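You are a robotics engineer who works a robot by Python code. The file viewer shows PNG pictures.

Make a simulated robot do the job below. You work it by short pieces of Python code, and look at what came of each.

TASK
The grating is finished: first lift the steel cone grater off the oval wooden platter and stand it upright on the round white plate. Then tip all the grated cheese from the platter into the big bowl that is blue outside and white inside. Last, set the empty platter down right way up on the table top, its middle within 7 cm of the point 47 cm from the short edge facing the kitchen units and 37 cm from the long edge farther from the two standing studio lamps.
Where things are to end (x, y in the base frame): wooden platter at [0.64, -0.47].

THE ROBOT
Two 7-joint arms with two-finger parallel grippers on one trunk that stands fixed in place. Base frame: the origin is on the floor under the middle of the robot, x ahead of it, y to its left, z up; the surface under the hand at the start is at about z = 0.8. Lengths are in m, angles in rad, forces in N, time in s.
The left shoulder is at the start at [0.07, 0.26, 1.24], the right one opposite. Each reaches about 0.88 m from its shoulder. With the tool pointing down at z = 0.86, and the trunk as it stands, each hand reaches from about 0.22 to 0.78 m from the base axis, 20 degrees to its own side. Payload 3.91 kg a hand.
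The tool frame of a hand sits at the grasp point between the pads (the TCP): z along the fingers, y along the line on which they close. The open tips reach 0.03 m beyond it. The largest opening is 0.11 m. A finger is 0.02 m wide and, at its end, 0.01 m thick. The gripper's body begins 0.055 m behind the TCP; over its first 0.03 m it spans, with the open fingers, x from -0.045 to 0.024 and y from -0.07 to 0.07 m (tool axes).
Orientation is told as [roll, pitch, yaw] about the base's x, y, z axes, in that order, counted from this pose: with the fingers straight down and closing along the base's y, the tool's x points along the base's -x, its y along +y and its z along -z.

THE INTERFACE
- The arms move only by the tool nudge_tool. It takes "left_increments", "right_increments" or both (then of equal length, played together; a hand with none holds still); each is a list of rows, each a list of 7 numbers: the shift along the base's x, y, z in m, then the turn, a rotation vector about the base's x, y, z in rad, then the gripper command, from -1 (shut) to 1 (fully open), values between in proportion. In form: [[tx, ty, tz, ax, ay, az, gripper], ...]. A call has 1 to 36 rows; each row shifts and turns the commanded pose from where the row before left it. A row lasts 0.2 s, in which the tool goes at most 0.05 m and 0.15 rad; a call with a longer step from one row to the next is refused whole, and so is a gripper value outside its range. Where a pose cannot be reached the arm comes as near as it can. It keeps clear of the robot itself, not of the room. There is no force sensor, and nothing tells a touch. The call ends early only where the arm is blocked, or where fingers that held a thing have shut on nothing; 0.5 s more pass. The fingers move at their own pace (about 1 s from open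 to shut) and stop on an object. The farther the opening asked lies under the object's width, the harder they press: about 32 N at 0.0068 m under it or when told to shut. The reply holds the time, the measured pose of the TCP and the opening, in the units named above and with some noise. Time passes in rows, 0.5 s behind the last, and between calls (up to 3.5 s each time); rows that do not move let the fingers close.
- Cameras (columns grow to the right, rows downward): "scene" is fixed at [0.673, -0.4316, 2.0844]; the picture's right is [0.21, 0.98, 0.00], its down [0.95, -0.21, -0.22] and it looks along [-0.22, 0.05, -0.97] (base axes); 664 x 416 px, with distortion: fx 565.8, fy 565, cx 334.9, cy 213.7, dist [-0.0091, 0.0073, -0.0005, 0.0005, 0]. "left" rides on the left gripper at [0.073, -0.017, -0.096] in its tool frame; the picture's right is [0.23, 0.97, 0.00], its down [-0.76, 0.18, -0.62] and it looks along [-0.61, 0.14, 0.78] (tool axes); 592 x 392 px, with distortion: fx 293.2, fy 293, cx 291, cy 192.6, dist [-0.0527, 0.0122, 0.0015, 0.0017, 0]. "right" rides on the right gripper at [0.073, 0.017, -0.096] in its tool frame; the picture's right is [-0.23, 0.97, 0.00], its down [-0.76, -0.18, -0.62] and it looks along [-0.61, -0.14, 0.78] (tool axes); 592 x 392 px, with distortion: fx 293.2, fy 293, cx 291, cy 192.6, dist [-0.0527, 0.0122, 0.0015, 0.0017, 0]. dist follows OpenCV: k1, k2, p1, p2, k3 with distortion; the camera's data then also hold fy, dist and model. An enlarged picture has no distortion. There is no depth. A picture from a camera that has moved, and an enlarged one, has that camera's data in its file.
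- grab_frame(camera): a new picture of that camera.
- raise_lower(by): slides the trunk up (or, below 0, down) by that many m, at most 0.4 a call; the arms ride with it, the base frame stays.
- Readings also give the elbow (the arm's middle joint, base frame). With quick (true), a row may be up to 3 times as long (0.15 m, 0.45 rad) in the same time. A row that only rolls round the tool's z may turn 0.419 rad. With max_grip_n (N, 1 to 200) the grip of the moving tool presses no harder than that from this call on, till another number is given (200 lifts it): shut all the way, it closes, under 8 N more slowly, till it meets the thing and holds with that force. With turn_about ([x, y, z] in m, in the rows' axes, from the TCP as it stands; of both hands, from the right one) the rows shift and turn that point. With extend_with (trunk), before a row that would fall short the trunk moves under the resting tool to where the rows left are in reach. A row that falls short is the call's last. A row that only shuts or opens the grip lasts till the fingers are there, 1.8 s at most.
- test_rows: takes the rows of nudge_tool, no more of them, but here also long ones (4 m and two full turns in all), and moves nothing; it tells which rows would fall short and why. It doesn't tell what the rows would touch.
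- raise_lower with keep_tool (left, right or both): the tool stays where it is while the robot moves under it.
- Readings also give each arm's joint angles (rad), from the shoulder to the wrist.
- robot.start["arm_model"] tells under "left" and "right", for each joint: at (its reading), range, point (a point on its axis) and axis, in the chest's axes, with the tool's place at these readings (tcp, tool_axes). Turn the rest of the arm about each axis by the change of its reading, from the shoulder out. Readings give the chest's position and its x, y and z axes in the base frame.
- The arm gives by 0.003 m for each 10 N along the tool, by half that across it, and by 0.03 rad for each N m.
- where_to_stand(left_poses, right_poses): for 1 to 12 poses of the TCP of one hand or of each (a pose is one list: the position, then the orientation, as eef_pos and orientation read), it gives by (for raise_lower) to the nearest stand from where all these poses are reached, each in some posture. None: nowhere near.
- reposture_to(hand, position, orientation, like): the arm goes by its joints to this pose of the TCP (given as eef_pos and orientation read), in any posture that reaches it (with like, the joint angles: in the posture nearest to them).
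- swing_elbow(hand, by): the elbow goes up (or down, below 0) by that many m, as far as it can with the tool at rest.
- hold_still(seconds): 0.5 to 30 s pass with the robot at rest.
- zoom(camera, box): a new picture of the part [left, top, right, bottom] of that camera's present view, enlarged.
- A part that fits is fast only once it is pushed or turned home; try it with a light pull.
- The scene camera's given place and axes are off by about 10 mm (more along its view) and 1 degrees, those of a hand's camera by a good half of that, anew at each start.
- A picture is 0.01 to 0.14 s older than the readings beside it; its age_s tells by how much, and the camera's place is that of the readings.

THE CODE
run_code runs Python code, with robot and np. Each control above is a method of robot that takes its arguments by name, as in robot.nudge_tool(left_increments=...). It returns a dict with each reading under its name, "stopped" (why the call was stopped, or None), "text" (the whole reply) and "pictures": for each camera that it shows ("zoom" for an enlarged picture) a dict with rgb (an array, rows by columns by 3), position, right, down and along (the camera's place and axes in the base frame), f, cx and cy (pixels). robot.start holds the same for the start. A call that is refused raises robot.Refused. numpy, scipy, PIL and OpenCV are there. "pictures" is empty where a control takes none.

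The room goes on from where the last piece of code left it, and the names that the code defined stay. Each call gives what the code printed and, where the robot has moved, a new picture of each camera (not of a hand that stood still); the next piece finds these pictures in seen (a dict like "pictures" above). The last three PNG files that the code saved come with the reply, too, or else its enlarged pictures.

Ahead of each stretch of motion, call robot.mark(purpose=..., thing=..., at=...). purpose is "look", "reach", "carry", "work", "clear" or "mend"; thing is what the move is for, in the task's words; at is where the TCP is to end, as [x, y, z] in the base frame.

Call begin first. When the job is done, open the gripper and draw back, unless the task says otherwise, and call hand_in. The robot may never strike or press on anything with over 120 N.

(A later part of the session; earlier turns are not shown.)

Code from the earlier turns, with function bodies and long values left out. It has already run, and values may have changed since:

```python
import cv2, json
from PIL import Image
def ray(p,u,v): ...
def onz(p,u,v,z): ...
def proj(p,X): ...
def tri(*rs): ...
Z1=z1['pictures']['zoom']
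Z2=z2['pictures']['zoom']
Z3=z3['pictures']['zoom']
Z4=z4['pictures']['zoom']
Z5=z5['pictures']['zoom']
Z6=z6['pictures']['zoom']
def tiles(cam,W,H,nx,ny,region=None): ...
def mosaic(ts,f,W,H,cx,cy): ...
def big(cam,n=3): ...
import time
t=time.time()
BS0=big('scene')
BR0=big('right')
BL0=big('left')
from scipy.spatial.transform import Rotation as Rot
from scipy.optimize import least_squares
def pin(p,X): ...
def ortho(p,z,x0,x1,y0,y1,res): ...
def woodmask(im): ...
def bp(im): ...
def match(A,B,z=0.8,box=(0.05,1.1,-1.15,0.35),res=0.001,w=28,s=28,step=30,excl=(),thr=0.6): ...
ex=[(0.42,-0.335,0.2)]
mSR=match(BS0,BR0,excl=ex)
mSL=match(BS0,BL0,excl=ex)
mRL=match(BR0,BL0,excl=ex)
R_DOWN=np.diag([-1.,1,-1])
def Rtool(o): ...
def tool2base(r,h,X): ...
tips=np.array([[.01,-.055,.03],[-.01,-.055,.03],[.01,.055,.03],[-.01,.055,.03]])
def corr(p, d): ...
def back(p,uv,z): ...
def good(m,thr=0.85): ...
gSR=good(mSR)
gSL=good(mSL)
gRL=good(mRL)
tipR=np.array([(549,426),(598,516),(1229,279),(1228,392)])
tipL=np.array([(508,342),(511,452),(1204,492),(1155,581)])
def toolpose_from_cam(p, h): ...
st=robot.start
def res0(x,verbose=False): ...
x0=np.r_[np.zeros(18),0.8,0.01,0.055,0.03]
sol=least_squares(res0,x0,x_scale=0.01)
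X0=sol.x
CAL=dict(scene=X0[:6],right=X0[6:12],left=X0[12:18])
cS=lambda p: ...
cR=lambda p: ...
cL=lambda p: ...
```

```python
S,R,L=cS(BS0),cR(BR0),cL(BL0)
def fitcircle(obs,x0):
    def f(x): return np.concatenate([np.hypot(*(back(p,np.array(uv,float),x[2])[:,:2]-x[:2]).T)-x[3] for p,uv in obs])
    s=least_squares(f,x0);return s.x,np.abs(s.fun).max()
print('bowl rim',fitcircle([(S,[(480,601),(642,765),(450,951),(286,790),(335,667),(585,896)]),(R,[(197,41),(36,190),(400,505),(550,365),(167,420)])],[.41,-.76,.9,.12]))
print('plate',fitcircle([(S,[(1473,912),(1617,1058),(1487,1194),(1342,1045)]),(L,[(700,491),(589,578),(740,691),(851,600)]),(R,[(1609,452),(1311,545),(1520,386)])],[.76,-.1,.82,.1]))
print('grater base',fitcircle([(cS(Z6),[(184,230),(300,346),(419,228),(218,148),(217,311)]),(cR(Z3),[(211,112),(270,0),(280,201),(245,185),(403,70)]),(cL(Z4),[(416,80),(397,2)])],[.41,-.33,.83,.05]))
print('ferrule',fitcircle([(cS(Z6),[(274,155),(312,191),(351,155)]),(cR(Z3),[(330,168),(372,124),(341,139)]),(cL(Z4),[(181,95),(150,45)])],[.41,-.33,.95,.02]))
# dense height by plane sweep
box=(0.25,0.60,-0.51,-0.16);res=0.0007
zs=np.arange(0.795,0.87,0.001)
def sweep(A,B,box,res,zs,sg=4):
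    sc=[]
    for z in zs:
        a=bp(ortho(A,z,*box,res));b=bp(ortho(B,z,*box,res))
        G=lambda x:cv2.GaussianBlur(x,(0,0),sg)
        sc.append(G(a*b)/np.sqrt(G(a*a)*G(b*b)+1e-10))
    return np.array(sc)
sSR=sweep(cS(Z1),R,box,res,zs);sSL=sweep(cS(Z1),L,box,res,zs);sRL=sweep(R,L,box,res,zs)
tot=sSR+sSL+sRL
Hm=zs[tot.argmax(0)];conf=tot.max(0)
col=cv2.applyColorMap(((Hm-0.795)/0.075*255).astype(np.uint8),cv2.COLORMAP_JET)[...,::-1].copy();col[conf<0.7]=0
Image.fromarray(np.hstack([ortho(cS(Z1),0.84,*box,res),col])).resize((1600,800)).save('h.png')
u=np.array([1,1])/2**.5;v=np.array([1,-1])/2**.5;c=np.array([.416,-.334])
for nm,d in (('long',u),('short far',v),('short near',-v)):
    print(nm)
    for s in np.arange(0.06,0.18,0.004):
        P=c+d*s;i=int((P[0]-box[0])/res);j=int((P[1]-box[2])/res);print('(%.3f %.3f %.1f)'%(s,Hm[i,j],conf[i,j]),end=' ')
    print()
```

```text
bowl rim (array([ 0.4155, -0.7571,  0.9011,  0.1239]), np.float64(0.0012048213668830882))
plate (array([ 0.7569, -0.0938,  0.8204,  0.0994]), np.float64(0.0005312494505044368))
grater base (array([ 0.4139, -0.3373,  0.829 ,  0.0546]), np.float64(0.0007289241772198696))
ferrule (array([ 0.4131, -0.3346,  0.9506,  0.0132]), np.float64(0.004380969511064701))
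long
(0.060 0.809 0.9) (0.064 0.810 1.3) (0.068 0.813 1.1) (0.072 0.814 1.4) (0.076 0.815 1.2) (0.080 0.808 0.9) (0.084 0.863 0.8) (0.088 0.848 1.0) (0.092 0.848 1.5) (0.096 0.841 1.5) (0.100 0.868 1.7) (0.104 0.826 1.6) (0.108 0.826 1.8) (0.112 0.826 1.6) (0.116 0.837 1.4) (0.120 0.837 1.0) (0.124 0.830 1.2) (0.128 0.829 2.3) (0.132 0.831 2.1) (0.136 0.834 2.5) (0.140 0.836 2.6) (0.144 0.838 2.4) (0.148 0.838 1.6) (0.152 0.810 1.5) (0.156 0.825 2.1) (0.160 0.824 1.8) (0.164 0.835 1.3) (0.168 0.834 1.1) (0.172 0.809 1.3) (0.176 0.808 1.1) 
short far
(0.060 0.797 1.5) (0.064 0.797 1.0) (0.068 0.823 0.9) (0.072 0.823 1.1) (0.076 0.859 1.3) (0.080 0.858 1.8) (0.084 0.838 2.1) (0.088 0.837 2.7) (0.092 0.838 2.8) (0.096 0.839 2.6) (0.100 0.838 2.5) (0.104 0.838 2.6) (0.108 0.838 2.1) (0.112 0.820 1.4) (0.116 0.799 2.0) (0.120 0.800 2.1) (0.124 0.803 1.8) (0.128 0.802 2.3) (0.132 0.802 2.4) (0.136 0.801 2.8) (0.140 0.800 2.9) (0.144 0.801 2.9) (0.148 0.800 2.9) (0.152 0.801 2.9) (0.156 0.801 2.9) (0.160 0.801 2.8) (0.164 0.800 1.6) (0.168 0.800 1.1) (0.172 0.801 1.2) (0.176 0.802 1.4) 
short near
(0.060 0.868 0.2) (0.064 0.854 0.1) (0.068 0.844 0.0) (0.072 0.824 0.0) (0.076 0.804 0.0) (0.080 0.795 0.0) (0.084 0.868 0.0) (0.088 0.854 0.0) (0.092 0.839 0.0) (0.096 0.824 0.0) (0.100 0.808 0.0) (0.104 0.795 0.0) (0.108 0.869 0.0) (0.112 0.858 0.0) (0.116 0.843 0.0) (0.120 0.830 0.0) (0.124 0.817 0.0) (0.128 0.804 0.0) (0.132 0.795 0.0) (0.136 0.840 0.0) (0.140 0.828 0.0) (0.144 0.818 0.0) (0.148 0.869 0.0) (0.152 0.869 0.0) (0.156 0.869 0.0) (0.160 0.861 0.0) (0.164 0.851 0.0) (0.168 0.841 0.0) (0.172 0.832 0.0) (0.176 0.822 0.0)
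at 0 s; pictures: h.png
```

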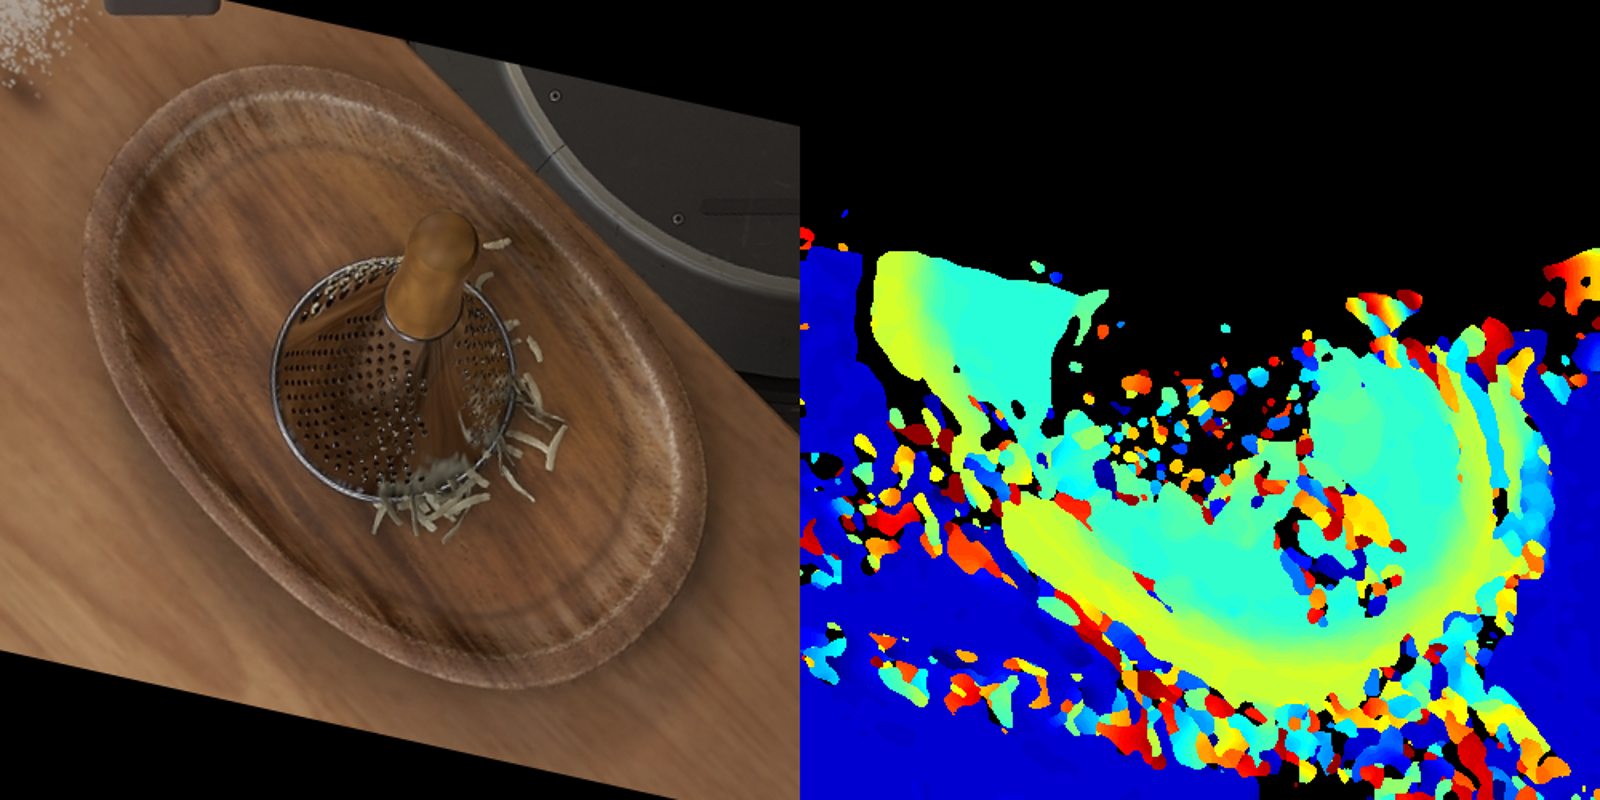

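```python
from scipy.spatial.transform import Slerp
AM=robot.start['arm_model']
def fk(h,q,chest=np.array([0,0,1.24])):
    m=AM[h];Rm=np.eye(3);t=np.zeros(3);pts=[];axs=[]
    for a,p,ax,qi in zip(m['at'],m['point'],m['axis'],q):
        p=np.array(p);ax=np.array(ax)/np.linalg.norm(ax)
        pts.append(Rm@p+t+chest);axs.append(Rm@ax)
        Ri=Rot.from_rotvec(ax*(qi-a)).as_matrix()
        t=Rm@(p-Ri@p)+t;Rm=Rm@Ri
    return Rm@np.array(m['tcp'])+t+chest,Rm@np.array(m['tool_axes']).T,np.array(pts),np.array(axs)
def ori(Rm): return Rot.from_matrix(Rm@R_DOWN).as_euler('xyz')
def rows_from(poses,grips):
    out=[]
    for (p0,R0_),(p1,R1_),g in zip(poses[:-1],poses[1:],grips):
        out.append([*map(float,p1-p0),*map(float,Rot.from_matrix(R1_@R0_.T).as_rotvec()),float(g)])
    return out
def pose(r,h): return np.array(r[h+'_eef_pos']),Rtool(r[h+'_orientation'])
D=np.radians
# handle profile from the right camera: distance of silhouette rays from the grater's axis
G=np.array([0.4135,-0.337])
def axd(p,u,v):
    o,r=ray(p,u,v);t=((G-o[:2])@r[:2])/(r[:2]@r[:2]);P=o+t*r;return round(P[2],4),round(float(np.cross(r[:2]/np.linalg.norm(r[:2]),P[:2]-G)),4)
for uv in [(338,191),(352,204),(370,222),(385,243),(398,257),(397,138),(407,153),(425,172),(445,187),(459,202)]: print(axd(cR(Z3),*uv),end='')
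print()
for uv in [(100,33),(50,47),(0,57),(160,116),(100,124),(50,136),(0,151)]: print(axd(cL(Z4),*uv),end='')
print()
for yaw in (-20,-30,-40):
  for tilt in (45,55):
    Rg=Rtool([0,D(-tilt),D(yaw)]);a=Rg[:,2];g=np.array([*G,1.025]);pl=np.array([0.757,-0.094,1.008])
    ps=[pose(st,'left'),(g-0.08*a,Rg),(g,Rg),(g+[0,0,.08],Rg),(pl+[0,0,.07],Rg),(pl,Rg),(pl-0.1*a,Rg)]
    print(yaw,tilt,robot.test_rows(left_increments=rows_from(ps,[1]*9))['text'])
```

```text
(np.float64(0.9725), -0.0151)(np.float64(0.995), -0.0139)(np.float64(1.0219), -0.0127)(np.float64(1.0461), -0.0132)(np.float64(1.0622), -0.0127)(np.float64(0.9807), 0.0149)(np.float64(0.9997), 0.0132)(np.float64(1.0258), 0.0123)(np.float64(1.0481), 0.0129)(np.float64(1.0645), 0.0123)
(np.float64(0.9807), -0.0145)(np.float64(1.0076), -0.0125)(np.float64(1.0302), -0.0118)(np.float64(0.976), 0.0152)(np.float64(1.0078), 0.0126)(np.float64(1.0321), 0.0123)(np.float64(1.0543), 0.0127)
-20 45 left hand would fall short: row 1, 2, 3, 4, 5, 6 (row 1: the arm would meet the robot's body; short by 0.215 m and 0.611 rad; another posture of the arm reaches the last pose; with extend_with the robot looks for a place from which the rows are in reach)
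-20 55 left hand would fall short: row 1, 2, 3, 4, 5, 6 (row 1: the arm would meet the robot's body; short by 0.218 m and 0.716 rad; another posture of the arm reaches the last pose; with extend_with the robot looks for a place from which the rows are in reach)
-30 45 left hand would fall short: row 1, 2, 3, 4, 5, 6 (row 1: the arm would meet the robot's body; short by 0.188 m and 0.611 rad; another posture of the arm reaches the last pose; with extend_with the robot looks for a place from which the rows are in reach)
-30 55 left hand would fall short: row 1, 2, 3, 4, 5, 6 (row 1: the arm would meet the robot's body; short by 0.196 m and 0.716 rad; another posture of the arm reaches the last pose; with extend_with the robot looks for a place from which the rows are in reach)
-40 45 left hand would fall short: row 1, 2, 3, 4, 5, 6 (row 1: the arm would meet the robot's body; short by 0.162 m and 0.611 rad; another posture of the arm reaches the last pose; with extend_with the robot looks for a place from which the rows are in reach)
-40 55 left hand would fall short: row 1, 2, 3, 4, 5, 6 (row 1: the arm would meet the robot's body; short by 0.167 m and 0.698 rad; another posture of the arm reaches the last pose; with extend_with the robot looks for a place from which the rows are in reach)
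at 0 s; pictures: scene
```

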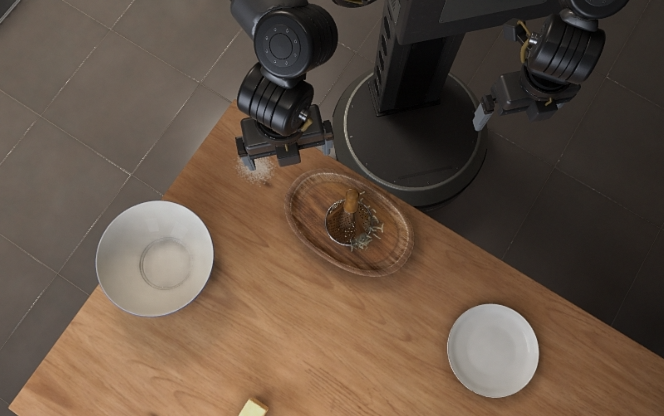

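```python
FLIP=Rot.from_euler('z',np.pi).as_matrix()
for h,yaws in (('left',(-30,-50,-65,-80)),('right',(0,20,40))):
 for yaw in yaws:
  for tilt in (30,50):
   for flip in ((0,1) if h=='left' else (0,)):
    F=FLIP if flip else np.eye(3)
    Rg=Rtool([0,D(-tilt),D(yaw)])@F;a=Rg[:,2];g=np.array([*G,1.03]);pl=np.array([0.757,-0.094,1.013])
    Rp=Rtool([0,D(-tilt),D(max(yaw,-40))])@F
    ps=[pose(st,h),(g-0.07*a,Rg),(g,Rg),(g+[0,0,.08],Rg),(pl+[0,0,.07],Rp),(pl,Rp),(pl-0.1*Rp[:,2],Rp)]
    print(h,yaw,tilt,flip,robot.test_rows(**{h+'_increments':rows_from(ps,[1]*9)})['text'][:230])
```

```text
left -30 30 0 left hand would fall short: row 1, 2, 3, 4, 5, 6 (row 1: the arm would meet the robot's body; short by 0.21 m and 0.524 rad; another posture of the arm reaches the last pose; with extend_with the robot looks for a place from which
left -30 30 1 left hand would fall short: row 1, 2, 3, 4, 5 (row 1: the arm would meet the robot's body; short by 0.104 m and 0.925 rad; another posture of the arm reaches the last pose; with extend_with the robot looks for a place from which t
left -30 50 0 left hand would fall short: row 1, 2, 3, 4, 5, 6 (row 1: the arm would meet the robot's body; short by 0.191 m and 0.646 rad; another posture of the arm reaches the last pose; with extend_with the robot looks for a place from whic
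left -30 50 1 left hand would fall short: row 1, 2, 3, 4 (row 1: joint 2 at its end (1 is at the shoulder); short by 0.073 m and 0.646 rad; another posture of the arm reaches the last pose; with extend_with the robot looks for a place from whic
left -50 30 0 left hand would fall short: row 1, 2, 3, 4, 5, 6 (row 1: the arm would meet the robot's body; short by 0.186 m and 0.646 rad; another posture of the arm reaches the last pose; with extend_with the robot looks for a place from whic
left -50 30 1 left hand would fall short: row 1, 2, 3, 4 (row 1: joint 2 at its end (1 is at the shoulder); short by 0.066 m and 0.524 rad; another posture of the arm reaches the last pose; with extend_with the robot looks for a place from whic
left -50 50 0 left hand would fall short: row 1, 2, 3, 4, 5, 6 (row 1: the arm would meet the robot's body; short by 0.125 m and 0.524 rad; another posture of the arm reaches the last pose; with extend_with the robot looks for a place from whic
left -50 50 1 left hand would fall short: row 1, 2, 3, 4 (row 1: joint 2 at its end (1 is at the shoulder); short by 0.02 m and 0.157 rad; another posture of the arm reaches the last pose; with extend_with the robot looks for a place from which
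left -65 30 0 left hand would fall short: row 1, 2, 3, 4, 5, 6 (row 1: the arm would meet the robot's body; short by 0.188 m and 0.82 rad; another posture of the arm reaches the last pose; with extend_with the robot looks for a place from which
left -65 30 1 left hand would fall short: row 1, 2, 3, 4 (row 1: the arm would meet the robot's body; short by 0.046 m and 0.332 rad; another posture of the arm reaches the last pose; with extend_with the robot looks for a place from which the 
left -65 50 0 left hand would fall short: row 1, 2, 3, 4, 5, 6 (row 1: the arm would meet the robot's body; short by 0.132 m and 0.663 rad; another posture of the arm reaches the last pose; with extend_with the robot looks for a place from whic
left -65 50 1 left hand would fall short: row 3 (row 3: joint 2 at its end (1 is at the shoulder); short by 0.081 m and 0.0 rad; another posture of the arm reaches the last pose; with extend_with the robot looks for a place from which the rows 
left -80 30 0 left hand would fall short: row 1, 2, 3, 4, 5, 6 (row 1: the arm would meet the robot's body; short by 0.187 m and 0.977 rad; another posture of the arm reaches the last pose; with extend_with the robot looks for a place from whic
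left -80 30 1 left hand would fall short: row 1, 2, 3, 4 (row 1: joint 2 at its end (1 is at the shoulder); short by 0.033 m and 0.209 rad; another posture of the arm reaches the last pose; with extend_with the robot looks for a place from whic
left -80 50 0 left hand would fall short: row 1, 2, 3, 4, 5, 6 (row 1: the arm would meet the robot's body; short by 0.148 m and 0.855 rad; another posture of the arm reaches the last pose; with extend_with the robot looks for a place from whic
left -80 50 1 every row is in reach
right 0 30 0 right hand would fall short: row 1, 2, 3, 4, 5, 6 (row 1: joint 2, 4 at its end (1 is at the shoulder); short by 0.066 m and 0.192 rad; another posture of the arm reaches the last pose; with extend_with the robot looks for a place
right 0 50 0 right hand would fall short: row 1, 2, 3, 4, 5, 6 (row 1: joint 4 at its end (1 is at the shoulder); short by 0.112 m and 0.489 rad; another posture of the arm reaches the last pose; with extend_with the robot looks for a place fr
right 20 30 0 right hand would fall short: row 1, 2, 3, 4, 5, 6 (row 1: joint 4 at its end (1 is at the shoulder); short by 0.046 m and 0.157 rad; another posture of the arm reaches the last pose; with extend_with the robot looks for a place fr
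right 20 50 0 right hand would fall short: row 1, 2, 3, 4, 5, 6 (row 1: joint 4 at its end (1 is at the shoulder); short by 0.095 m and 0.471 rad; another posture of the arm reaches the last pose; with extend_with the robot looks for a place fr
right 40 30 0 right hand would fall short: row 4, 5, 6 (row 4: joint 1, 2 at its end (1 is at the shoulder); short by 0.151 m and 0.0 rad; another posture of the arm reaches the last pose; with extend_with the robot looks for a place from which
right 40 50 0 every row is in reach
at 0 s; pictures: scene
```

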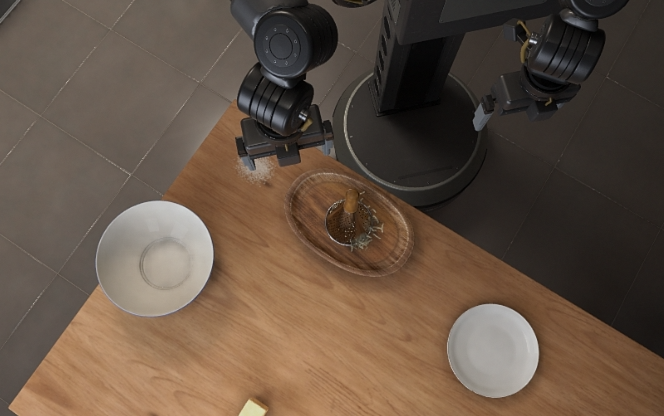

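```python
def _rv(v):
    th=np.linalg.norm(v)
    if th<1e-12: return np.eye(3)
    k=v/th;K=np.array([[0,-k[2],k[1]],[k[2],0,-k[0]],[-k[1],k[0],0]]);return np.eye(3)+np.sin(th)*K+(1-np.cos(th))*K@K
_M={h:(np.array(AM[h]['at']),np.array(AM[h]['point']),np.array(AM[h]['axis'])/np.linalg.norm(AM[h]['axis'],axis=1)[:,None],np.array(AM[h]['tcp']),np.array(AM[h]['tool_axes']).T,np.array(AM[h]['range'])) for h in AM}
def fk(h,q,cz=1.24):
    at,P,A,tcp,TA,_=_M[h];Rm=np.eye(3);t=np.array([0,0,cz]);pts=[];axs=[]
    for i in range(7):
        pts.append(Rm@P[i]+t);axs.append(Rm@A[i]);Ri=_rv(A[i]*(q[i]-at[i]));t=Rm@(P[i]-Ri@P[i])+t;Rm=Rm@Ri
    return Rm@tcp+t,Rm@TA,np.array(pts),np.array(axs)
def ik(h,p,Rt,q,cz=1.24,it=60,center=0.0):
    q=np.array(q,float);rg=_M[h][5];mid=rg.mean(1);half=(rg[:,1]-rg[:,0])/2
    for k in range(it):
        t,Rm,pts,axs=fk(h,q,cz);e=np.r_[p-t,0.3*cv2.Rodrigues(Rt@Rm.T)[0].ravel()]
        if np.linalg.norm(e)<2e-4 and (center==0 or k>5): break
        J=np.vstack([np.cross(axs,t-pts).T,0.3*axs.T]);Ji=J.T@np.linalg.inv(J@J.T+1e-4*np.eye(6));dq=Ji@e
        if center and k<4: dq-=center*(np.eye(7)-Ji@J)@(((q-mid)/half)**3)
        dq*=min(1,0.4/np.abs(dq).max());q=np.clip(q+dq,rg[:,0],rg[:,1])
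    return q,np.linalg.norm(e)
def margin(h,q): rg=_M[h][5];return np.minimum(q-rg[:,0],rg[:,1]-q).min()
rng=np.random.default_rng(0)
def sols(h,p,Rt,cz,n=30):
    rg=_M[h][5];out=[]
    for _ in range(n):
        q,e=ik(h,p,Rt,rng.uniform(rg[:,0],rg[:,1]),cz)
        if e<1e-3: out.append(q)
    return sorted(out,key=lambda q:-margin(h,q))
def Rside(yaw,down,sgn):
    z=np.array([np.cos(yaw)*np.cos(down),np.sin(yaw)*np.cos(down),-np.sin(down)]);x=sgn*np.array([-np.sin(yaw),np.cos(yaw),0]);return np.stack([x,np.cross(z,x),z],1)
PC=np.array([0.415,-0.337]);gp=np.array([*(PC-0.097*v),0.833])
for cz in (1.24,1.42):
    for sgn in (1,-1):
        ss=sols('right',gp,Rside(D(-45),D(40),sgn),cz,40)
        print(cz,sgn,len(ss))
        for q in ss[:6]: print('   ',q.round(2),fk('right',q,cz)[2][3].round(2),fk('right',q,cz)[2][4].round(2))
for sgn in (1,-1):
    for dn in (20,30,40,50):
        Rg=Rside(D(-45),D(dn),sgn)
        print(sgn,dn,robot.where_to_stand(right_poses=[[*map(float,gp),*map(float,ori(Rg))],[*map(float,gp-0.06*Rg[:,2]),*map(float,ori(Rg))],[*map(float,gp+[0,0,.05]),*map(float,ori(Rg))]])['text'])
```

```text
1.24 1 4
    [-0.32 -0.4  -0.31  2.28  1.31 -0.48  0.79] [-0.01 -0.1   0.9 ] [ 0.21 -0.1   0.98]
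    [-0.32 -0.4  -0.31  2.28  1.31 -0.48  0.79] [-0.01 -0.1   0.9 ] [ 0.21 -0.1   0.98]
    [-0.32 -0.4  -0.31  2.28  1.31 -0.48  0.79] [-0.01 -0.1   0.9 ] [ 0.21 -0.1   0.98]
    [-0.32 -0.4  -0.31  2.28  1.31 -0.48  0.79] [-0.01 -0.1   0.9 ] [ 0.21 -0.1   0.98]
1.24 -1 5
    [-0.27 -0.3  -0.41  2.28  1.47 -0.48 -2.34] [ 0.   -0.14  0.89] [ 0.21 -0.1   0.98]
    [-0.32 -0.4  -0.31  2.28  1.31 -0.48 -2.35] [-0.01 -0.1   0.9 ] [ 0.21 -0.1   0.98]
    [-0.27 -0.3  -0.41  2.28  1.47 -0.48 -2.34] [ 0.   -0.14  0.89] [ 0.21 -0.1   0.98]
    [-0.32 -0.4  -0.31  2.28  1.31 -0.48 -2.35] [-0.01 -0.1   0.9 ] [ 0.21 -0.1   0.98]
    [-0.27 -0.3  -0.41  2.28  1.47 -0.48 -2.34] [ 0.   -0.14  0.89] [ 0.21 -0.1   0.98]
1.42 1 15
    [-0.32 -0.18 -0.28  1.62  1.   -0.36  1.63] [-0.02 -0.18  1.06] [ 0.19 -0.11  0.98]
    [ 0.55  0.51 -1.74  1.67 -0.55 -1.79 -1.78] [ 0.25 -0.42  1.12] [ 0.27 -0.22  1.  ]
    [ 0.74  0.42 -2.3   1.66  0.61 -1.8  -2.46] [ 0.29 -0.39  1.14] [ 0.23 -0.24  0.98]
    [ 0.5   0.5  -1.61  1.65 -0.79 -1.81 -1.64] [ 0.23 -0.41  1.11] [ 0.28 -0.21  1.  ]
    [ 0.76  0.39 -2.38  1.65  0.79 -1.81 -2.57] [ 0.3  -0.38  1.14] [ 0.23 -0.24  0.97]
    [ 0.44  0.47 -1.49  1.61 -1.03 -1.84 -1.5 ] [ 0.22 -0.4   1.1 ] [ 0.29 -0.21  1.  ]
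1.42 -1 12
    [ 0.61  0.51 -1.89  1.69 -0.25 -1.78  1.18] [ 0.26 -0.42  1.13] [ 0.26 -0.23  1.  ]
    [ 0.59  0.51 -1.84  1.68 -0.34 -1.78  1.23] [ 0.26 -0.42  1.13] [ 0.27 -0.22  1.  ]
    [ 0.72  0.45 -2.22  1.68  0.43 -1.79  0.79] [ 0.29 -0.4   1.14] [ 0.24 -0.24  0.99]
    [-0.16  0.12 -0.81  1.53  1.43 -0.65 -1.28] [ 0.03 -0.28  1.04] [ 0.18 -0.12  0.96]
    [ 0.32  0.4  -1.23  1.53 -1.47 -1.94  1.88] [ 0.19 -0.38  1.08] [ 0.31 -0.2   0.99]
    [-0.13  0.14 -0.87  1.52  1.47 -0.69 -1.26] [ 0.04 -0.29  1.04] [ 0.18 -0.12  0.96]
1 20 by: 0.1
1 30 by: None
1 40 by: None
1 50 by: None
-1 20 by: None
-1 30 by: None
-1 40 by: None
-1 50 by: None
at 0 s; pictures: scene
```

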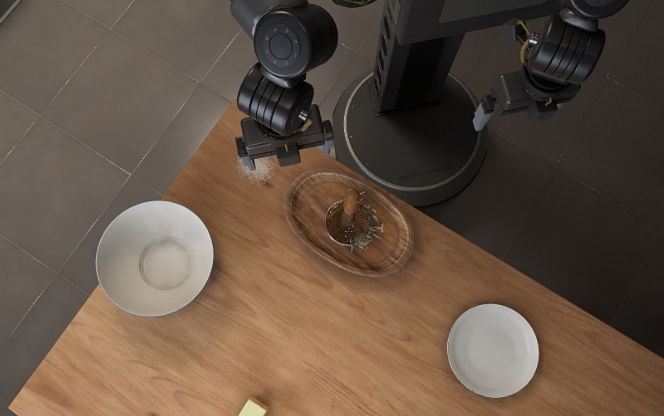

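```python
outl=np.array([(275,65),(200,80),(135,125),(97,190),(82,265),(95,345),(130,420),(180,490),(250,560),(330,622),(420,670),(510,689),(590,674),(660,625),(697,555),(707,485),(693,405),(655,325),(605,255),(537,180),(450,120),(360,80)])/1.6*0.0007
outl=np.stack([0.25+outl[:,1],-0.51+outl[:,0],np.full(len(outl),0.84)],1)
outl=back(cS(Z1),pin(cS(Z1),outl),0.837)[:,:2]
def se(x):
    d=outl-x[:2];c,s=np.cos(x[2]),np.sin(x[2]);a=d@[c,s];b=d@[-s,c]
    return ((np.abs(a/x[3])**x[5]+np.abs(b/x[4])**x[5])**(1/x[5])-1)*0.12
so=least_squares(se,[.415,-.337,.78,.155,.1,2.2]);PL=so.x;print(PL,np.abs(so.fun).max())
PC=PL[:2];PA=PL[2]
def rimpt(n):
    # support point of the outline (platter axes) with outward normal angle n
    t=np.linspace(0,2*np.pi,7200);e=2/PL[5]
    P=np.stack([PL[3]*np.sign(np.cos(t))*np.abs(np.cos(t))**e,PL[4]*np.sign(np.sin(t))*np.abs(np.sin(t))**e],1)
    return P[(P@[np.cos(n),np.sin(n)]).argmax()]
def R2(a): return np.array([[np.cos(a),-np.sin(a)],[np.sin(a),np.cos(a)]])
def P6(p,Rm): return [*map(float,p),*map(float,ori(Rm))]
for yaw in (-45,-40,-35,-30,-20,0,20,45,90,135):
    pl_=rimpt(D(yaw)+np.pi-PA);g=PC+R2(PA)@pl_+0.003*np.array([np.cos(D(yaw)),np.sin(D(yaw))]);g=np.array([*g,0.835])
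    s=''
    for sgn in (1,-1):
        for dn in (30,42):
            Rg=Rside(D(yaw),D(dn),sgn)
            s+=' | %d %d '%(sgn,dn)+robot.where_to_stand(right_poses=[P6(g,Rg),P6(g-0.04*Rg[:,2],Rg),P6(g+[0,0,.02],Rg)])['text']
    print(yaw,pl_,g,s)
```

```text
[ 0.4138 -0.3367  0.7951  0.1585  0.1035  2.1495] 0.0018261114514565157
-45 [0.0041 0.1035] [ 0.3449 -0.2634  0.835 ]  | 1 30 by: None | 1 42 by: None | -1 30 by: None | -1 42 by: None
-40 [-0.0246  0.1026] [ 0.3256 -0.2843  0.835 ]  | 1 30 by: 0.1 | 1 42 by: 0.1 | -1 30 by: 0.1 | -1 42 by: None
-35 [-0.0466  0.0999] [ 0.3123 -0.3017  0.835 ]  | 1 30 by: 0.0 | 1 42 by: 0.1 | -1 30 by: 0.1 | -1 42 by: 0.1
-30 [-0.0655  0.096 ] [ 0.302  -0.3178  0.835 ]  | 1 30 by: 0.0 | 1 42 by: 0.1 | -1 30 by: 0.0 | -1 42 by: 0.1
-20 [-0.0955  0.0855] [ 0.2887 -0.346   0.835 ]  | 1 30 by: 0.0 | 1 42 by: 0.1 | -1 30 by: 0.0 | -1 42 by: 0.1
0 [-0.1327  0.0607] [ 0.2805 -0.3889  0.835 ]  | 1 30 by: 0.0 | 1 42 by: 0.0 | -1 30 by: 0.0 | -1 42 by: 0.0
20 [-0.1508  0.0358] [ 0.2855 -0.4182  0.835 ]  | 1 30 by: 0.0 | 1 42 by: 0.0 | -1 30 by: 0.0 | -1 42 by: 0.0
45 [-0.1585  0.0013] [ 0.304  -0.4468  0.835 ]  | 1 30 by: 0.0 | 1 42 by: 0.0 | -1 30 by: 0.0 | -1 42 by: 0.0
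90 [-0.1341 -0.0593] [ 0.3623 -0.4709  0.835 ]  | 1 30 by: -0.1 | 1 42 by: 0.0 | -1 30 by: -0.1 | -1 42 by: 0.0
135 [-0.004  -0.1035] [ 0.4827 -0.4099  0.835 ]  | 1 30 by: -0.3 | 1 42 by: -0.3 | -1 30 by: -0.3 | -1 42 by: -0.2
at 0 s; pictures: scene
```

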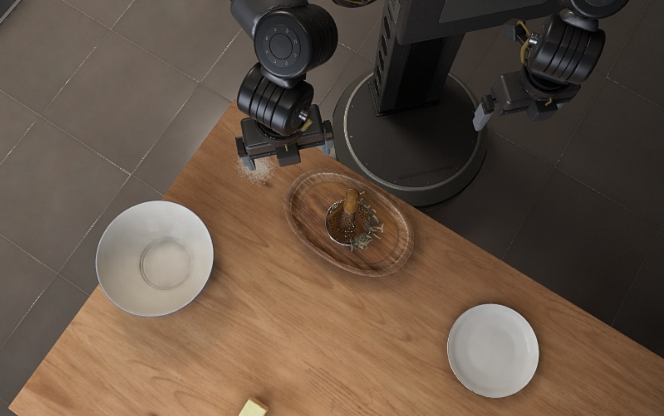

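```python
def gpose(yaw,dn,sgn,inset=0.003,z=0.835):
    pl_=rimpt(D(yaw)+np.pi-PA);g=PC+R2(PA)@pl_+inset*np.array([np.cos(D(yaw)),np.sin(D(yaw))])
    return np.array([*g,z]),Rside(D(yaw),D(dn),sgn)
for yaw in (-35,-28,45):
  for cz in (1.24,1.42):
    g,Rg=gpose(yaw,35,1)
    ss=sols('right',g,Rg,cz,80);print(yaw,cz,len(ss));kept=[]
    for q in ss:
        if all(np.abs(q-k).max()>0.6 for k in kept): kept.append(q)
    for q in sorted(kept,key=lambda q:q[2]): print('   ',q.round(2),fk('right',q,cz)[2][3].round(2),round(margin('right',q),2))
for yaw in (-35,-28,-20,0,45):
  for sgn in (1,-1):
    g,Rg=gpose(yaw,35,sgn)
    print(yaw,sgn,robot.test_rows(right_increments=rows_from([pose(st,'right'),(g-0.06*Rg[:,2],Rg),(g,Rg)],[1]*3))['text'][:300])
```

```text
-35 1.24 20
    [-0.49 -0.09 -0.43  2.39  1.22 -0.56  1.  ] [-0.08 -0.21  0.89] 0.13
-35 1.42 24
    [ 0.83  0.4  -2.57  1.74  0.25 -1.83 -1.99] [ 0.32 -0.39  1.16] 0.0
    [ 0.73  0.49 -2.25  1.74 -0.36 -1.83 -1.67] [ 0.29 -0.42  1.15] 0.18
    [ 0.53  0.52 -1.83  1.67 -1.06 -1.9  -1.3 ] [ 0.24 -0.42  1.12] 0.11
    [-0.4   0.15 -0.57  1.67  1.07 -0.39  1.85] [-0.05 -0.3   1.06] 0.4
    [-0.5  -0.29  0.07  1.73  0.47 -0.18  1.53] [-0.08 -0.15  1.09] 0.11
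-28 1.24 13
    [-0.5   0.22 -0.58  2.43  1.33 -0.63  1.15] [-0.09 -0.33  0.9 ] 0.08
    [-0.66 -0.3   0.04  2.41  0.44 -0.69  1.26] [-0.13 -0.15  0.93] 0.1
-28 1.42 25
    [ 0.79  0.47 -2.42  1.76 -0.52 -1.82 -1.44] [ 0.3  -0.41  1.16] 0.14
    [ 0.47  0.54 -1.79  1.64 -1.47 -1.98 -0.97] [ 0.22 -0.43  1.11] 0.0
    [-0.11  0.53 -1.31  1.64  1.47 -0.67  2.17] [ 0.04 -0.43  1.08] 0.0
    [-0.5   0.21 -0.46  1.73  0.85 -0.34  1.87] [-0.08 -0.33  1.08] 0.61
    [-0.55 -0.3   0.25  1.78  0.17 -0.2   1.51] [-0.09 -0.16  1.09] 0.11
45 1.24 28
    [ 1.32  1.6  -2.57  1.96  0.38  0.28  2.43] [ 0.07 -0.64  1.21] 0.0
    [ 2.64  2.55 -2.38  1.89 -1.38  0.09  2.  ] [-0.06 -0.49  0.97] 0.02
    [ 0.31  1.58 -1.58  1.96  0.41  0.28  2.44] [ 0.08 -0.64  1.22] 0.56
    [-0.41  1.59 -0.87  1.96  0.43  0.28  2.45] [ 0.08 -0.64  1.22] 0.56
    [-1.15  1.64 -0.21  1.95  0.53  0.27  2.47] [ 0.1  -0.64  1.22] 0.0
    [-0.75  0.83  0.54  1.93 -0.91  0.21  2.1 ] [-0.08 -0.55  1.04] 0.4
    [2.78 1.55 2.22 1.96 0.43 0.28 2.45] [ 0.08 -0.64  1.22] 0.18
45 1.42 27
    [ 0.43  1.08 -2.05  1.28  0.83  0.36  2.67] [ 0.14 -0.58  1.23] 0.33
    [ 0.09  1.12 -1.43  1.34  0.47  0.46  2.44] [ 0.09 -0.59  1.23] 0.56
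    [-0.27  1.04 -0.7   1.36 -0.03  0.51  2.13] [ 0.04 -0.58  1.21] 0.87
    [-0.37  0.64  0.22  1.24 -1.    0.28  1.51] [-0.01 -0.49  1.13] 0.47
    [ 2.82  2.14  2.55  1.36 -0.12  0.5   2.07] [ 0.03 -0.57  1.21] 0.02
-35 1 right hand would fall short: row 1, 2 (row 1: joint 7 at its end (1 is at the shoulder); short by 0.352 m and 1.902 rad; another posture of the arm reaches the last pose; with extend_with the robot looks for a place from which the rows are in reach)
-35 -1 right hand would fall short: row 1, 2 (row 1: joint 2, 4 at its end (1 is at the shoulder); short by 0.318 m and 0.995 rad; another posture of the arm reaches the last pose; with extend_with the robot looks for a place from which the rows are in reach)
-28 1 right hand would fall short: row 1, 2 (row 1: joint 7 at its end (1 is at the shoulder); short by 0.342 m and 1.798 rad; another posture of the arm reaches the last pose; with extend_with the robot looks for a place from which the rows are in reach)
-28 -1 right hand would fall short: row 1, 2 (row 1: joint 2, 4 at its end (1 is at the shoulder); short by 0.316 m and 1.065 rad; another posture of the arm reaches the last pose; with extend_with the robot looks for a place from which the rows are in reach)
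-20 1 right hand would fall short: row 1, 2 (row 1: joint 2, 7 at its end (1 is at the shoulder); short by 0.316 m and 1.588 rad; another posture of the arm reaches the last pose; with extend_with the robot looks for a place from which the rows are in reach)
-20 -1 right hand would fall short: row 1, 2 (row 1: joint 2, 4 at its end (1 is at the shoulder); short by 0.315 m and 1.152 rad; another posture of the arm reaches the last pose; with extend_with the robot looks for a place from which the rows are in reach)
0 1 right hand would fall short: row 1, 2 (row 1: joint 4, 7 at its end (1 is at the shoulder); short by 0.267 m and 1.169 rad; another posture of the arm reaches the last pose; with extend_with the robot looks for a place from which the rows are in reach)
0 -1 right hand would fall short: row 1, 2 (row 1: joint 2, 4 at its end (1 is at the shoulder); short by 0.306 m and 1.344 rad; another posture of the arm reaches the last pose; with extend_with the robot looks for a place from which the rows are in reach)
45 1 every row is in reach
45 -1 right hand would fall short: row 1, 2 (row 1: joint 2, 4 at its end (1 is at the shoulder); short by 0.264 m and 1.641 rad; another posture of the arm reaches the last pose; with extend_with the robot looks for a place from which the rows are in reach)
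at 0 s; pictures: scene
```

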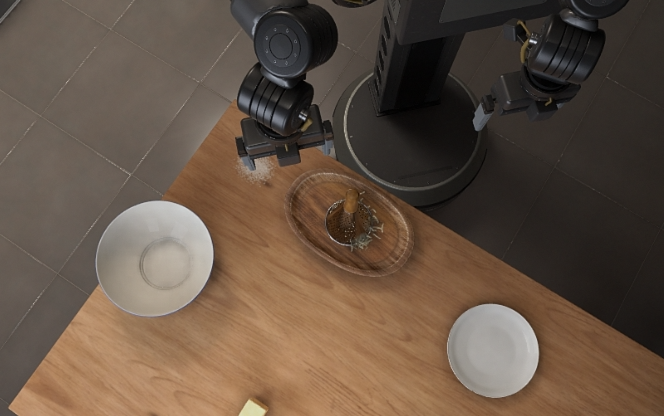

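```python
Rz=lambda a:_rv(np.array([0,0,a]));Ry=lambda a:_rv(np.array([0,a,0]));Rx=lambda a:_rv(np.array([a,0,0]))
BC=np.array([0.4155,-0.7571]);P0=np.array([*PC,0.838]);RP0=Rz(PA)
def rel(g,Rg): return RP0.T@(g-P0),RP0.T@Rg
def pourpose(grel,beta,psi,th,lip):
    Rp=Rz(psi)@Ry(th)@Rz(-beta);o=lip-Rp@np.array([*LIP(beta),0]);return o+Rp@grel[0],Rp@grel[1]
import functools
LIP=functools.lru_cache(None)(rimpt)
ths=D([0,20,40,60,80,100]);lz=[0.96,0.935,0.905,0.89,0.89,0.89]
def optpour(yaw,sgn,beta,cz,psi0,q0):
    grel=rel(*gpose(yaw,35,sgn));rg=_M['right'][5];mid=rg.mean(1);half=(rg[:,1]-rg[:,0])/2;n=len(ths)
    def one(x,i):
        p,Rt=pourpose(grel,D(beta),x[7],ths[i],np.array([*BC,lz[i]]));t,Rm,_,_=fk('right',x[:7],cz)
        return np.r_[(p-t)*200,cv2.Rodrigues(Rt@Rm.T)[0].ravel()*50,((x[:7]-mid)/half)**4*2]
    Dm=np.kron(np.diff(np.eye(n),axis=0),np.diag([1]*7+[2]))
    def f(x): X=x.reshape(n,8);return np.r_[np.concatenate([one(X[i],i) for i in range(n)]),Dm@x]
    def jac(x):
        X=x.reshape(n,8);J=np.zeros((13*n,8*n))
        for i in range(n):
            b=one(X[i],i)
            for k in range(8): J[13*i:13*i+13,8*i+k]=(one(X[i]+1e-5*np.eye(8)[k],i)-b)/1e-5
        return np.vstack([J,Dm])
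    x=[];q=q0
    for i in range(n):
        q,_=ik('right',*pourpose(grel,D(beta),D(psi0),ths[i],np.array([*BC,lz[i]])),q,cz,it=15);x+= [*q,D(psi0)]
    s=least_squares(f,x,jac,max_nfev=30);return s.cost,s.x.reshape(n,8)
t=time.time()
for yaw,beta in ((45,0),(-32,-45),(-32,-20),(-32,-75),(-32,-150),(-32,180)):
    for cz in (1.24,1.40):
        best=min((optpour(yaw,1,beta,cz,psi0,np.array([0.5,0.9,-0.5,1.3,0,0,1.5])) for psi0 in ([0,-40] if yaw==45 else [beta+45,beta+85])),key=lambda a:a[0])
        print(yaw,beta,cz,round(best[0],1),'psi',np.degrees(best[1][:,7]).round(),'margin',[round(float(margin('right',q[:7])),2) for q in best[1]]);print(best[1][[0,3,5],:7].round(2))
print(time.time()-t)
```

```text
45 0 1.24 66.7 psi [-8. -0. 35. 52. 51. 19.] margin [0.18, -0.12, -0.01, -0.06, -0.51, -0.3]
[[-0.98  0.47  1.55  1.73 -1.23  0.21  2.35]
 [ 1.18  1.16  0.36  0.7  -0.14 -2.07 -0.4 ]
 [-1.46  2.45  2.14  0.07  0.35 -2.11 -0.04]]
45 0 1.4 5.7 psi [ 9. 20. 29. 38. 75. 99.] margin [0.33, 0.32, 0.57, 0.4, 0.37, 0.37]
[[-0.66  1.09  0.18  0.36 -0.71  1.27  1.9 ]
 [-0.75  1.96 -0.23  0.86 -0.92  0.76  2.18]
 [-0.61  2.2  -0.06  1.87 -1.05 -0.43  2.05]]
-32 -45 1.24 3.2 psi [32. 40. 50. 65. 82. 94.] margin [0.23, 0.31, 0.58, 0.58, 0.57, 0.56]
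[[-0.54  1.4   0.21  0.26 -0.8   1.17  2.21]
 [-0.27  1.91 -0.16  0.99 -0.88  0.34  2.01]
 [-0.01  2.01 -0.26  1.95 -0.91 -0.61  1.99]]
-32 -45 1.4 2.7 psi [20. 31. 43. 52. 80. 93.] margin [0.42, 0.46, 0.58, 0.62, 0.64, 0.66]
[[-0.51  1.04  0.6   0.46 -0.8   0.68  2.  ]
 [-0.47  1.61  0.1   1.09 -0.85 -0.07  2.14]
 [-0.4   1.63 -0.02  1.85 -0.68 -0.93  1.69]]
-32 -20 1.24 3.4 psi [ 53.  64.  79.  92.  98. 100.] margin [0.22, 0.3, 0.64, 0.72, 0.55, 0.41]
[[-0.43  1.4   0.15  0.26 -0.75  1.09  2.29]
 [ 0.71  1.85 -1.05  1.2  -0.46  0.35  1.87]
 [ 0.98  2.09 -1.46  2.1   0.05 -0.57  1.36]]
-32 -20 1.4 2.2 psi [28. 36. 43. 49. 53. 61.] margin [0.48, 0.45, 0.47, 0.55, 0.66, 0.43]
[[-0.43  0.58  1.36  1.09 -0.99 -0.19  1.92]
 [-0.41  0.82  0.98  1.66 -0.91 -1.    1.69]
 [-0.26  1.32 -0.05  1.95 -0.59 -1.58  1.88]]
-32 -75 1.24 9.3 psi [13. 17. 19. 23. 79. 99.] margin [0.25, 0.37, 0.56, 0.2, 0.2, 0.26]
[[-0.5   1.42  0.02  0.29 -0.82  1.35  2.1 ]
 [-0.95  2.13 -0.32  0.61 -0.79  1.13  2.56]
 [-0.66  2.3   0.09  1.63 -1.08 -0.23  1.94]]
-32 -75 1.4 15.4 psi [  2.   9.   8.   8.  92. 117.] margin [0.42, 0.5, 0.55, -0.03, -0.03, 0.24]
[[-0.5   1.1   0.34  0.45 -0.76  0.91  2.01]
 [-1.18  1.95  0.09  0.81 -0.77  0.73  2.86]
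 [-0.91  2.11  0.07  1.76 -0.65 -0.62  1.67]]
-32 -150 1.24 22.7 psi [ -61.  -61.  -64.  -65.  -84. -101.] margin [0.31, 0.19, 0.09, 0.21, -0.18, -0.37]
[[-0.82  0.79  1.22  1.74 -1.16  0.2   2.39]
 [-0.52  1.63 -0.01  0.78 -1.26  1.45  2.79]
 [ 0.26  1.43 -0.47  0.4  -1.45  1.56  3.37]]
-32 -150 1.4 12.4 psi [ -37.  -43.  -57.  -75.  -96. -115.] margin [0.64, 0.53, 0.41, 0.23, -0.05, -0.24]
[[-0.36  1.23 -0.17  0.67 -0.79  1.15  1.77]
 [ 0.07  1.27 -0.4   0.59 -1.19  1.14  2.78]
 [ 0.03  1.09  0.25  0.25 -1.37  1.06  3.25]]
-32 180 1.24 4.6 psi [214. 205. 196. 187. 178. 169.] margin [0.43, 0.47, 0.36, 0.25, 0.19, 0.19]
[[ 0.15  0.19  0.81  2.08 -0.35 -1.35  1.88]
 [ 0.55 -0.15  1.39  1.96 -0.51 -0.71  2.25]
 [ 0.9  -0.21  1.95  1.79 -0.85 -0.08  2.42]]
-32 180 1.4 3.4 psi [218. 209. 202. 194. 184. 176.] margin [0.55, 0.45, 0.36, 0.3, 0.28, 0.31]
[[-0.06  0.15  0.7   1.75 -0.14 -0.83  1.79]
 [ 0.34 -0.1   1.46  1.52 -0.66 -0.28  2.25]
 [ 0.53 -0.1   1.85  1.24 -0.9   0.29  2.4 ]]
14.443268060684204
at 0 s; pictures: none, as the robot has not moved
```

```python
from scipy.interpolate import PchipInterpolator
from scipy.spatial.transform import RotationSpline
def path(ways,n,ease=True,rw=0.3):
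    P=np.array([w[0] for w in ways]);Rs=Rot.from_matrix([w[1] for w in ways])
    d=np.maximum(np.linalg.norm(np.diff(P,axis=0),axis=1),rw*(Rs[1:]*Rs[:-1].inv()).magnitude());s=np.r_[0,np.cumsum(d)]/d.sum()
    k=np.arange(n)+0.5;m=max(1,min(4,n/3));w=np.minimum(1,np.minimum(k,n-k)/m) if ease else np.ones(n)
    t=np.clip(np.r_[0,np.cumsum(w)]/w.sum(),0,s[-1])
    return list(zip(PchipInterpolator(s,P)(t),Slerp(s,Rs)(t).as_matrix()))
def chk(rows): a=np.array(rows);return len(a),np.linalg.norm(a[:,:3],axis=1).max().round(3),np.linalg.norm(a[:,3:6],axis=1).max().round(3)
for yaw in (-75,-82,-90):
  for tilt in (50,58,65):
    Rg=Rtool([0,D(-tilt),D(yaw)])@FLIP;a=Rg[:,2];g=np.array([*G,1.028]);pl=np.array([0.757,-0.094,1.01])
    Rp=Rtool([0,D(-tilt),D(-50)])@FLIP
    ps=path([pose(st,'left'),(g-0.07*a,Rg)],18)+[(g,Rg),(g+[0,0,.04],Rg),(g+[0,0,.09],Rg),(pl+[0,0,.06],Rp),(pl,Rp),(pl-0.1*Rp[:,2],Rp)]
    print(yaw,tilt,robot.test_rows(left_increments=rows_from(ps,[1]*39))['text'][:200])
```

```text
-75 50 every row is in reach
-75 58 every row is in reach
-75 65 every row is in reach
-82 50 every row is in reach
-82 58 every row is in reach
-82 65 every row is in reach
-90 50 every row is in reach
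-90 58 every row is in reach
-90 65 every row is in reach
at 0 s; pictures: scene
```

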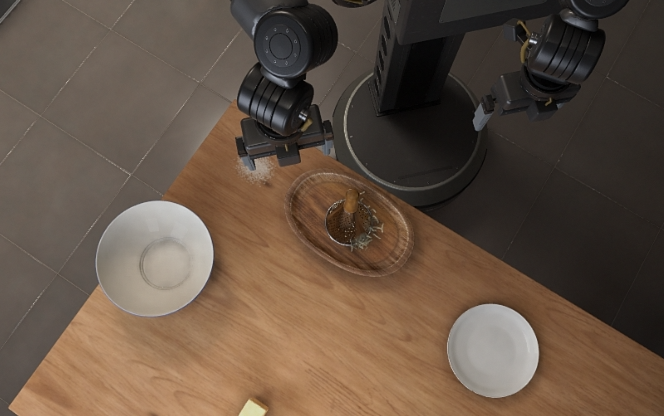

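```python
RgL=Rtool([0,D(-60),D(-80)])@FLIP;aL=RgL[:,2];gL=np.array([*G,1.026])
gw=lambda w:2*w/0.11-1
cmd={'left':pose(st,'left'),'right':pose(st,'right')}
def go(h,ps,grips,**kw):
    global last
    if np.isscalar(grips): grips=[grips]*(len(ps)-1)
    rows=rows_from(ps,grips);print(chk(rows))
    last=robot.nudge_tool(**{h+'_increments':rows},**kw);cmd[h]=ps[-1];print(last['text'])
    p,Rm=pose(last,h);print('err',p-ps[-1][0],Rot.from_matrix(Rm@ps[-1][1].T).as_rotvec());return last
robot.mark(purpose='reach',thing='steel cone grater',at=[float(x) for x in gL])
r1=go('left',path([cmd['left'],(gL-0.065*aL,RgL)],19),np.linspace(1,gw(0.07),19))
```

```text
(19, np.float64(0.019), np.float64(0.131))
time_s: 4.2
left_eef_pos: [0.4045, -0.2803, 1.0583]
left_orientation: [0.001, 1.042, 1.75]
left_grip_width: 0.0699
left_joint angles: [1.686, -0.187, -1.866, 1.733, -0.284, -0.408, -1.234]
left_elbow: [0.4368, 0.1591, 1.2731]
right_eef_pos: [0.3712, -0.4382, 1.2485]
right_orientation: [0.003, 0.0, 0.001]
right_grip_width: 0.1099
right_joint angles: [-0.087, 2.414, 0.319, 2.051, -1.23, 0.801, 2.379]
right_elbow: [0.1242, -0.5064, 1.5242]
left joints allow a turn about the tool's z of: [1.92, -4.538]
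trunk travel left (down, up): [-0.75, 0.19]
chest position: [0.001, 0.0, 1.2383]
chest axes: [[1.0, 0.0, 0.0], [0.0, 1.0, 0.0004], [0.0, -0.0004, 1.0]]
err [ 0.0008  0.0013 -0.0002] [0.005  0.0014 0.0038]
at 4 s; pictures: scene, left
```

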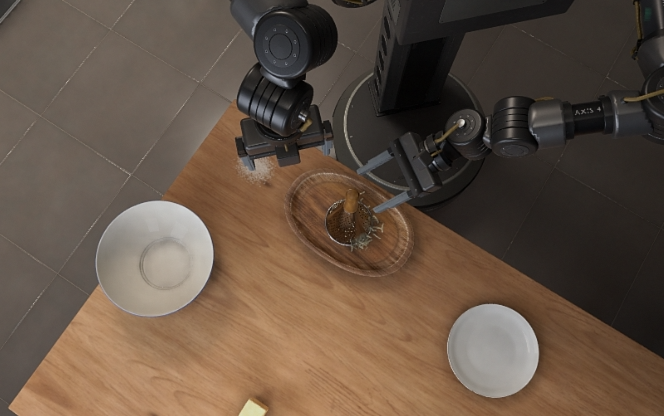

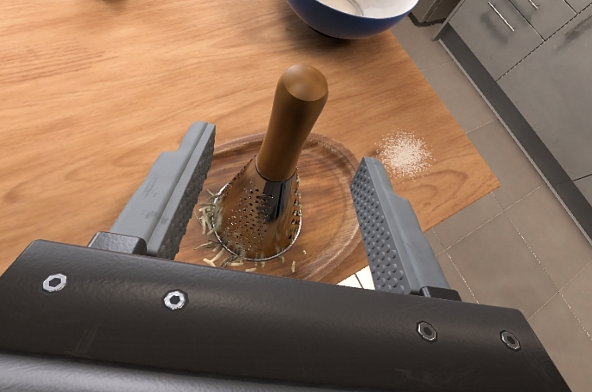

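```python
L1=cL(seen['left'])
print(proj(L1,[[*G,1.0628],[*G,1.026],[*G,0.96],[*G,0.829]]))
print(tri(ray(L1,305,82),ray(cS(Z6),319,92),ray(cR(Z3),430,228)))
BL1=mosaic(tiles('left',592,392,3,2,(0,0,592,280)),293.2*3,1776,900,291*3,192.6*3)
im=BL1['rgb'].copy()
for q in pin(cL(BL1),[[*G,1.0628],[*G,1.026],[*G,0.96]]+[[G[0]+.0546*np.cos(a),G[1]+.0546*np.sin(a),0.829] for a in np.arange(0,6.28,.3)]): cv2.circle(im,tuple(int(x) for x in q),3,(255,0,0),-1)
Image.fromarray(im).save('bl1.png')
```

```text
[[304.9057  85.5592]
 [289.4806 127.599 ]
 [272.962  172.8986]
 [257.0301 216.8708]]
(array([ 0.4129, -0.3371,  1.0642]), [0.0012239984150856239, 0.0004356346805993759, 0.0010209169344080622])
at 4 s; pictures: bl1.png
```

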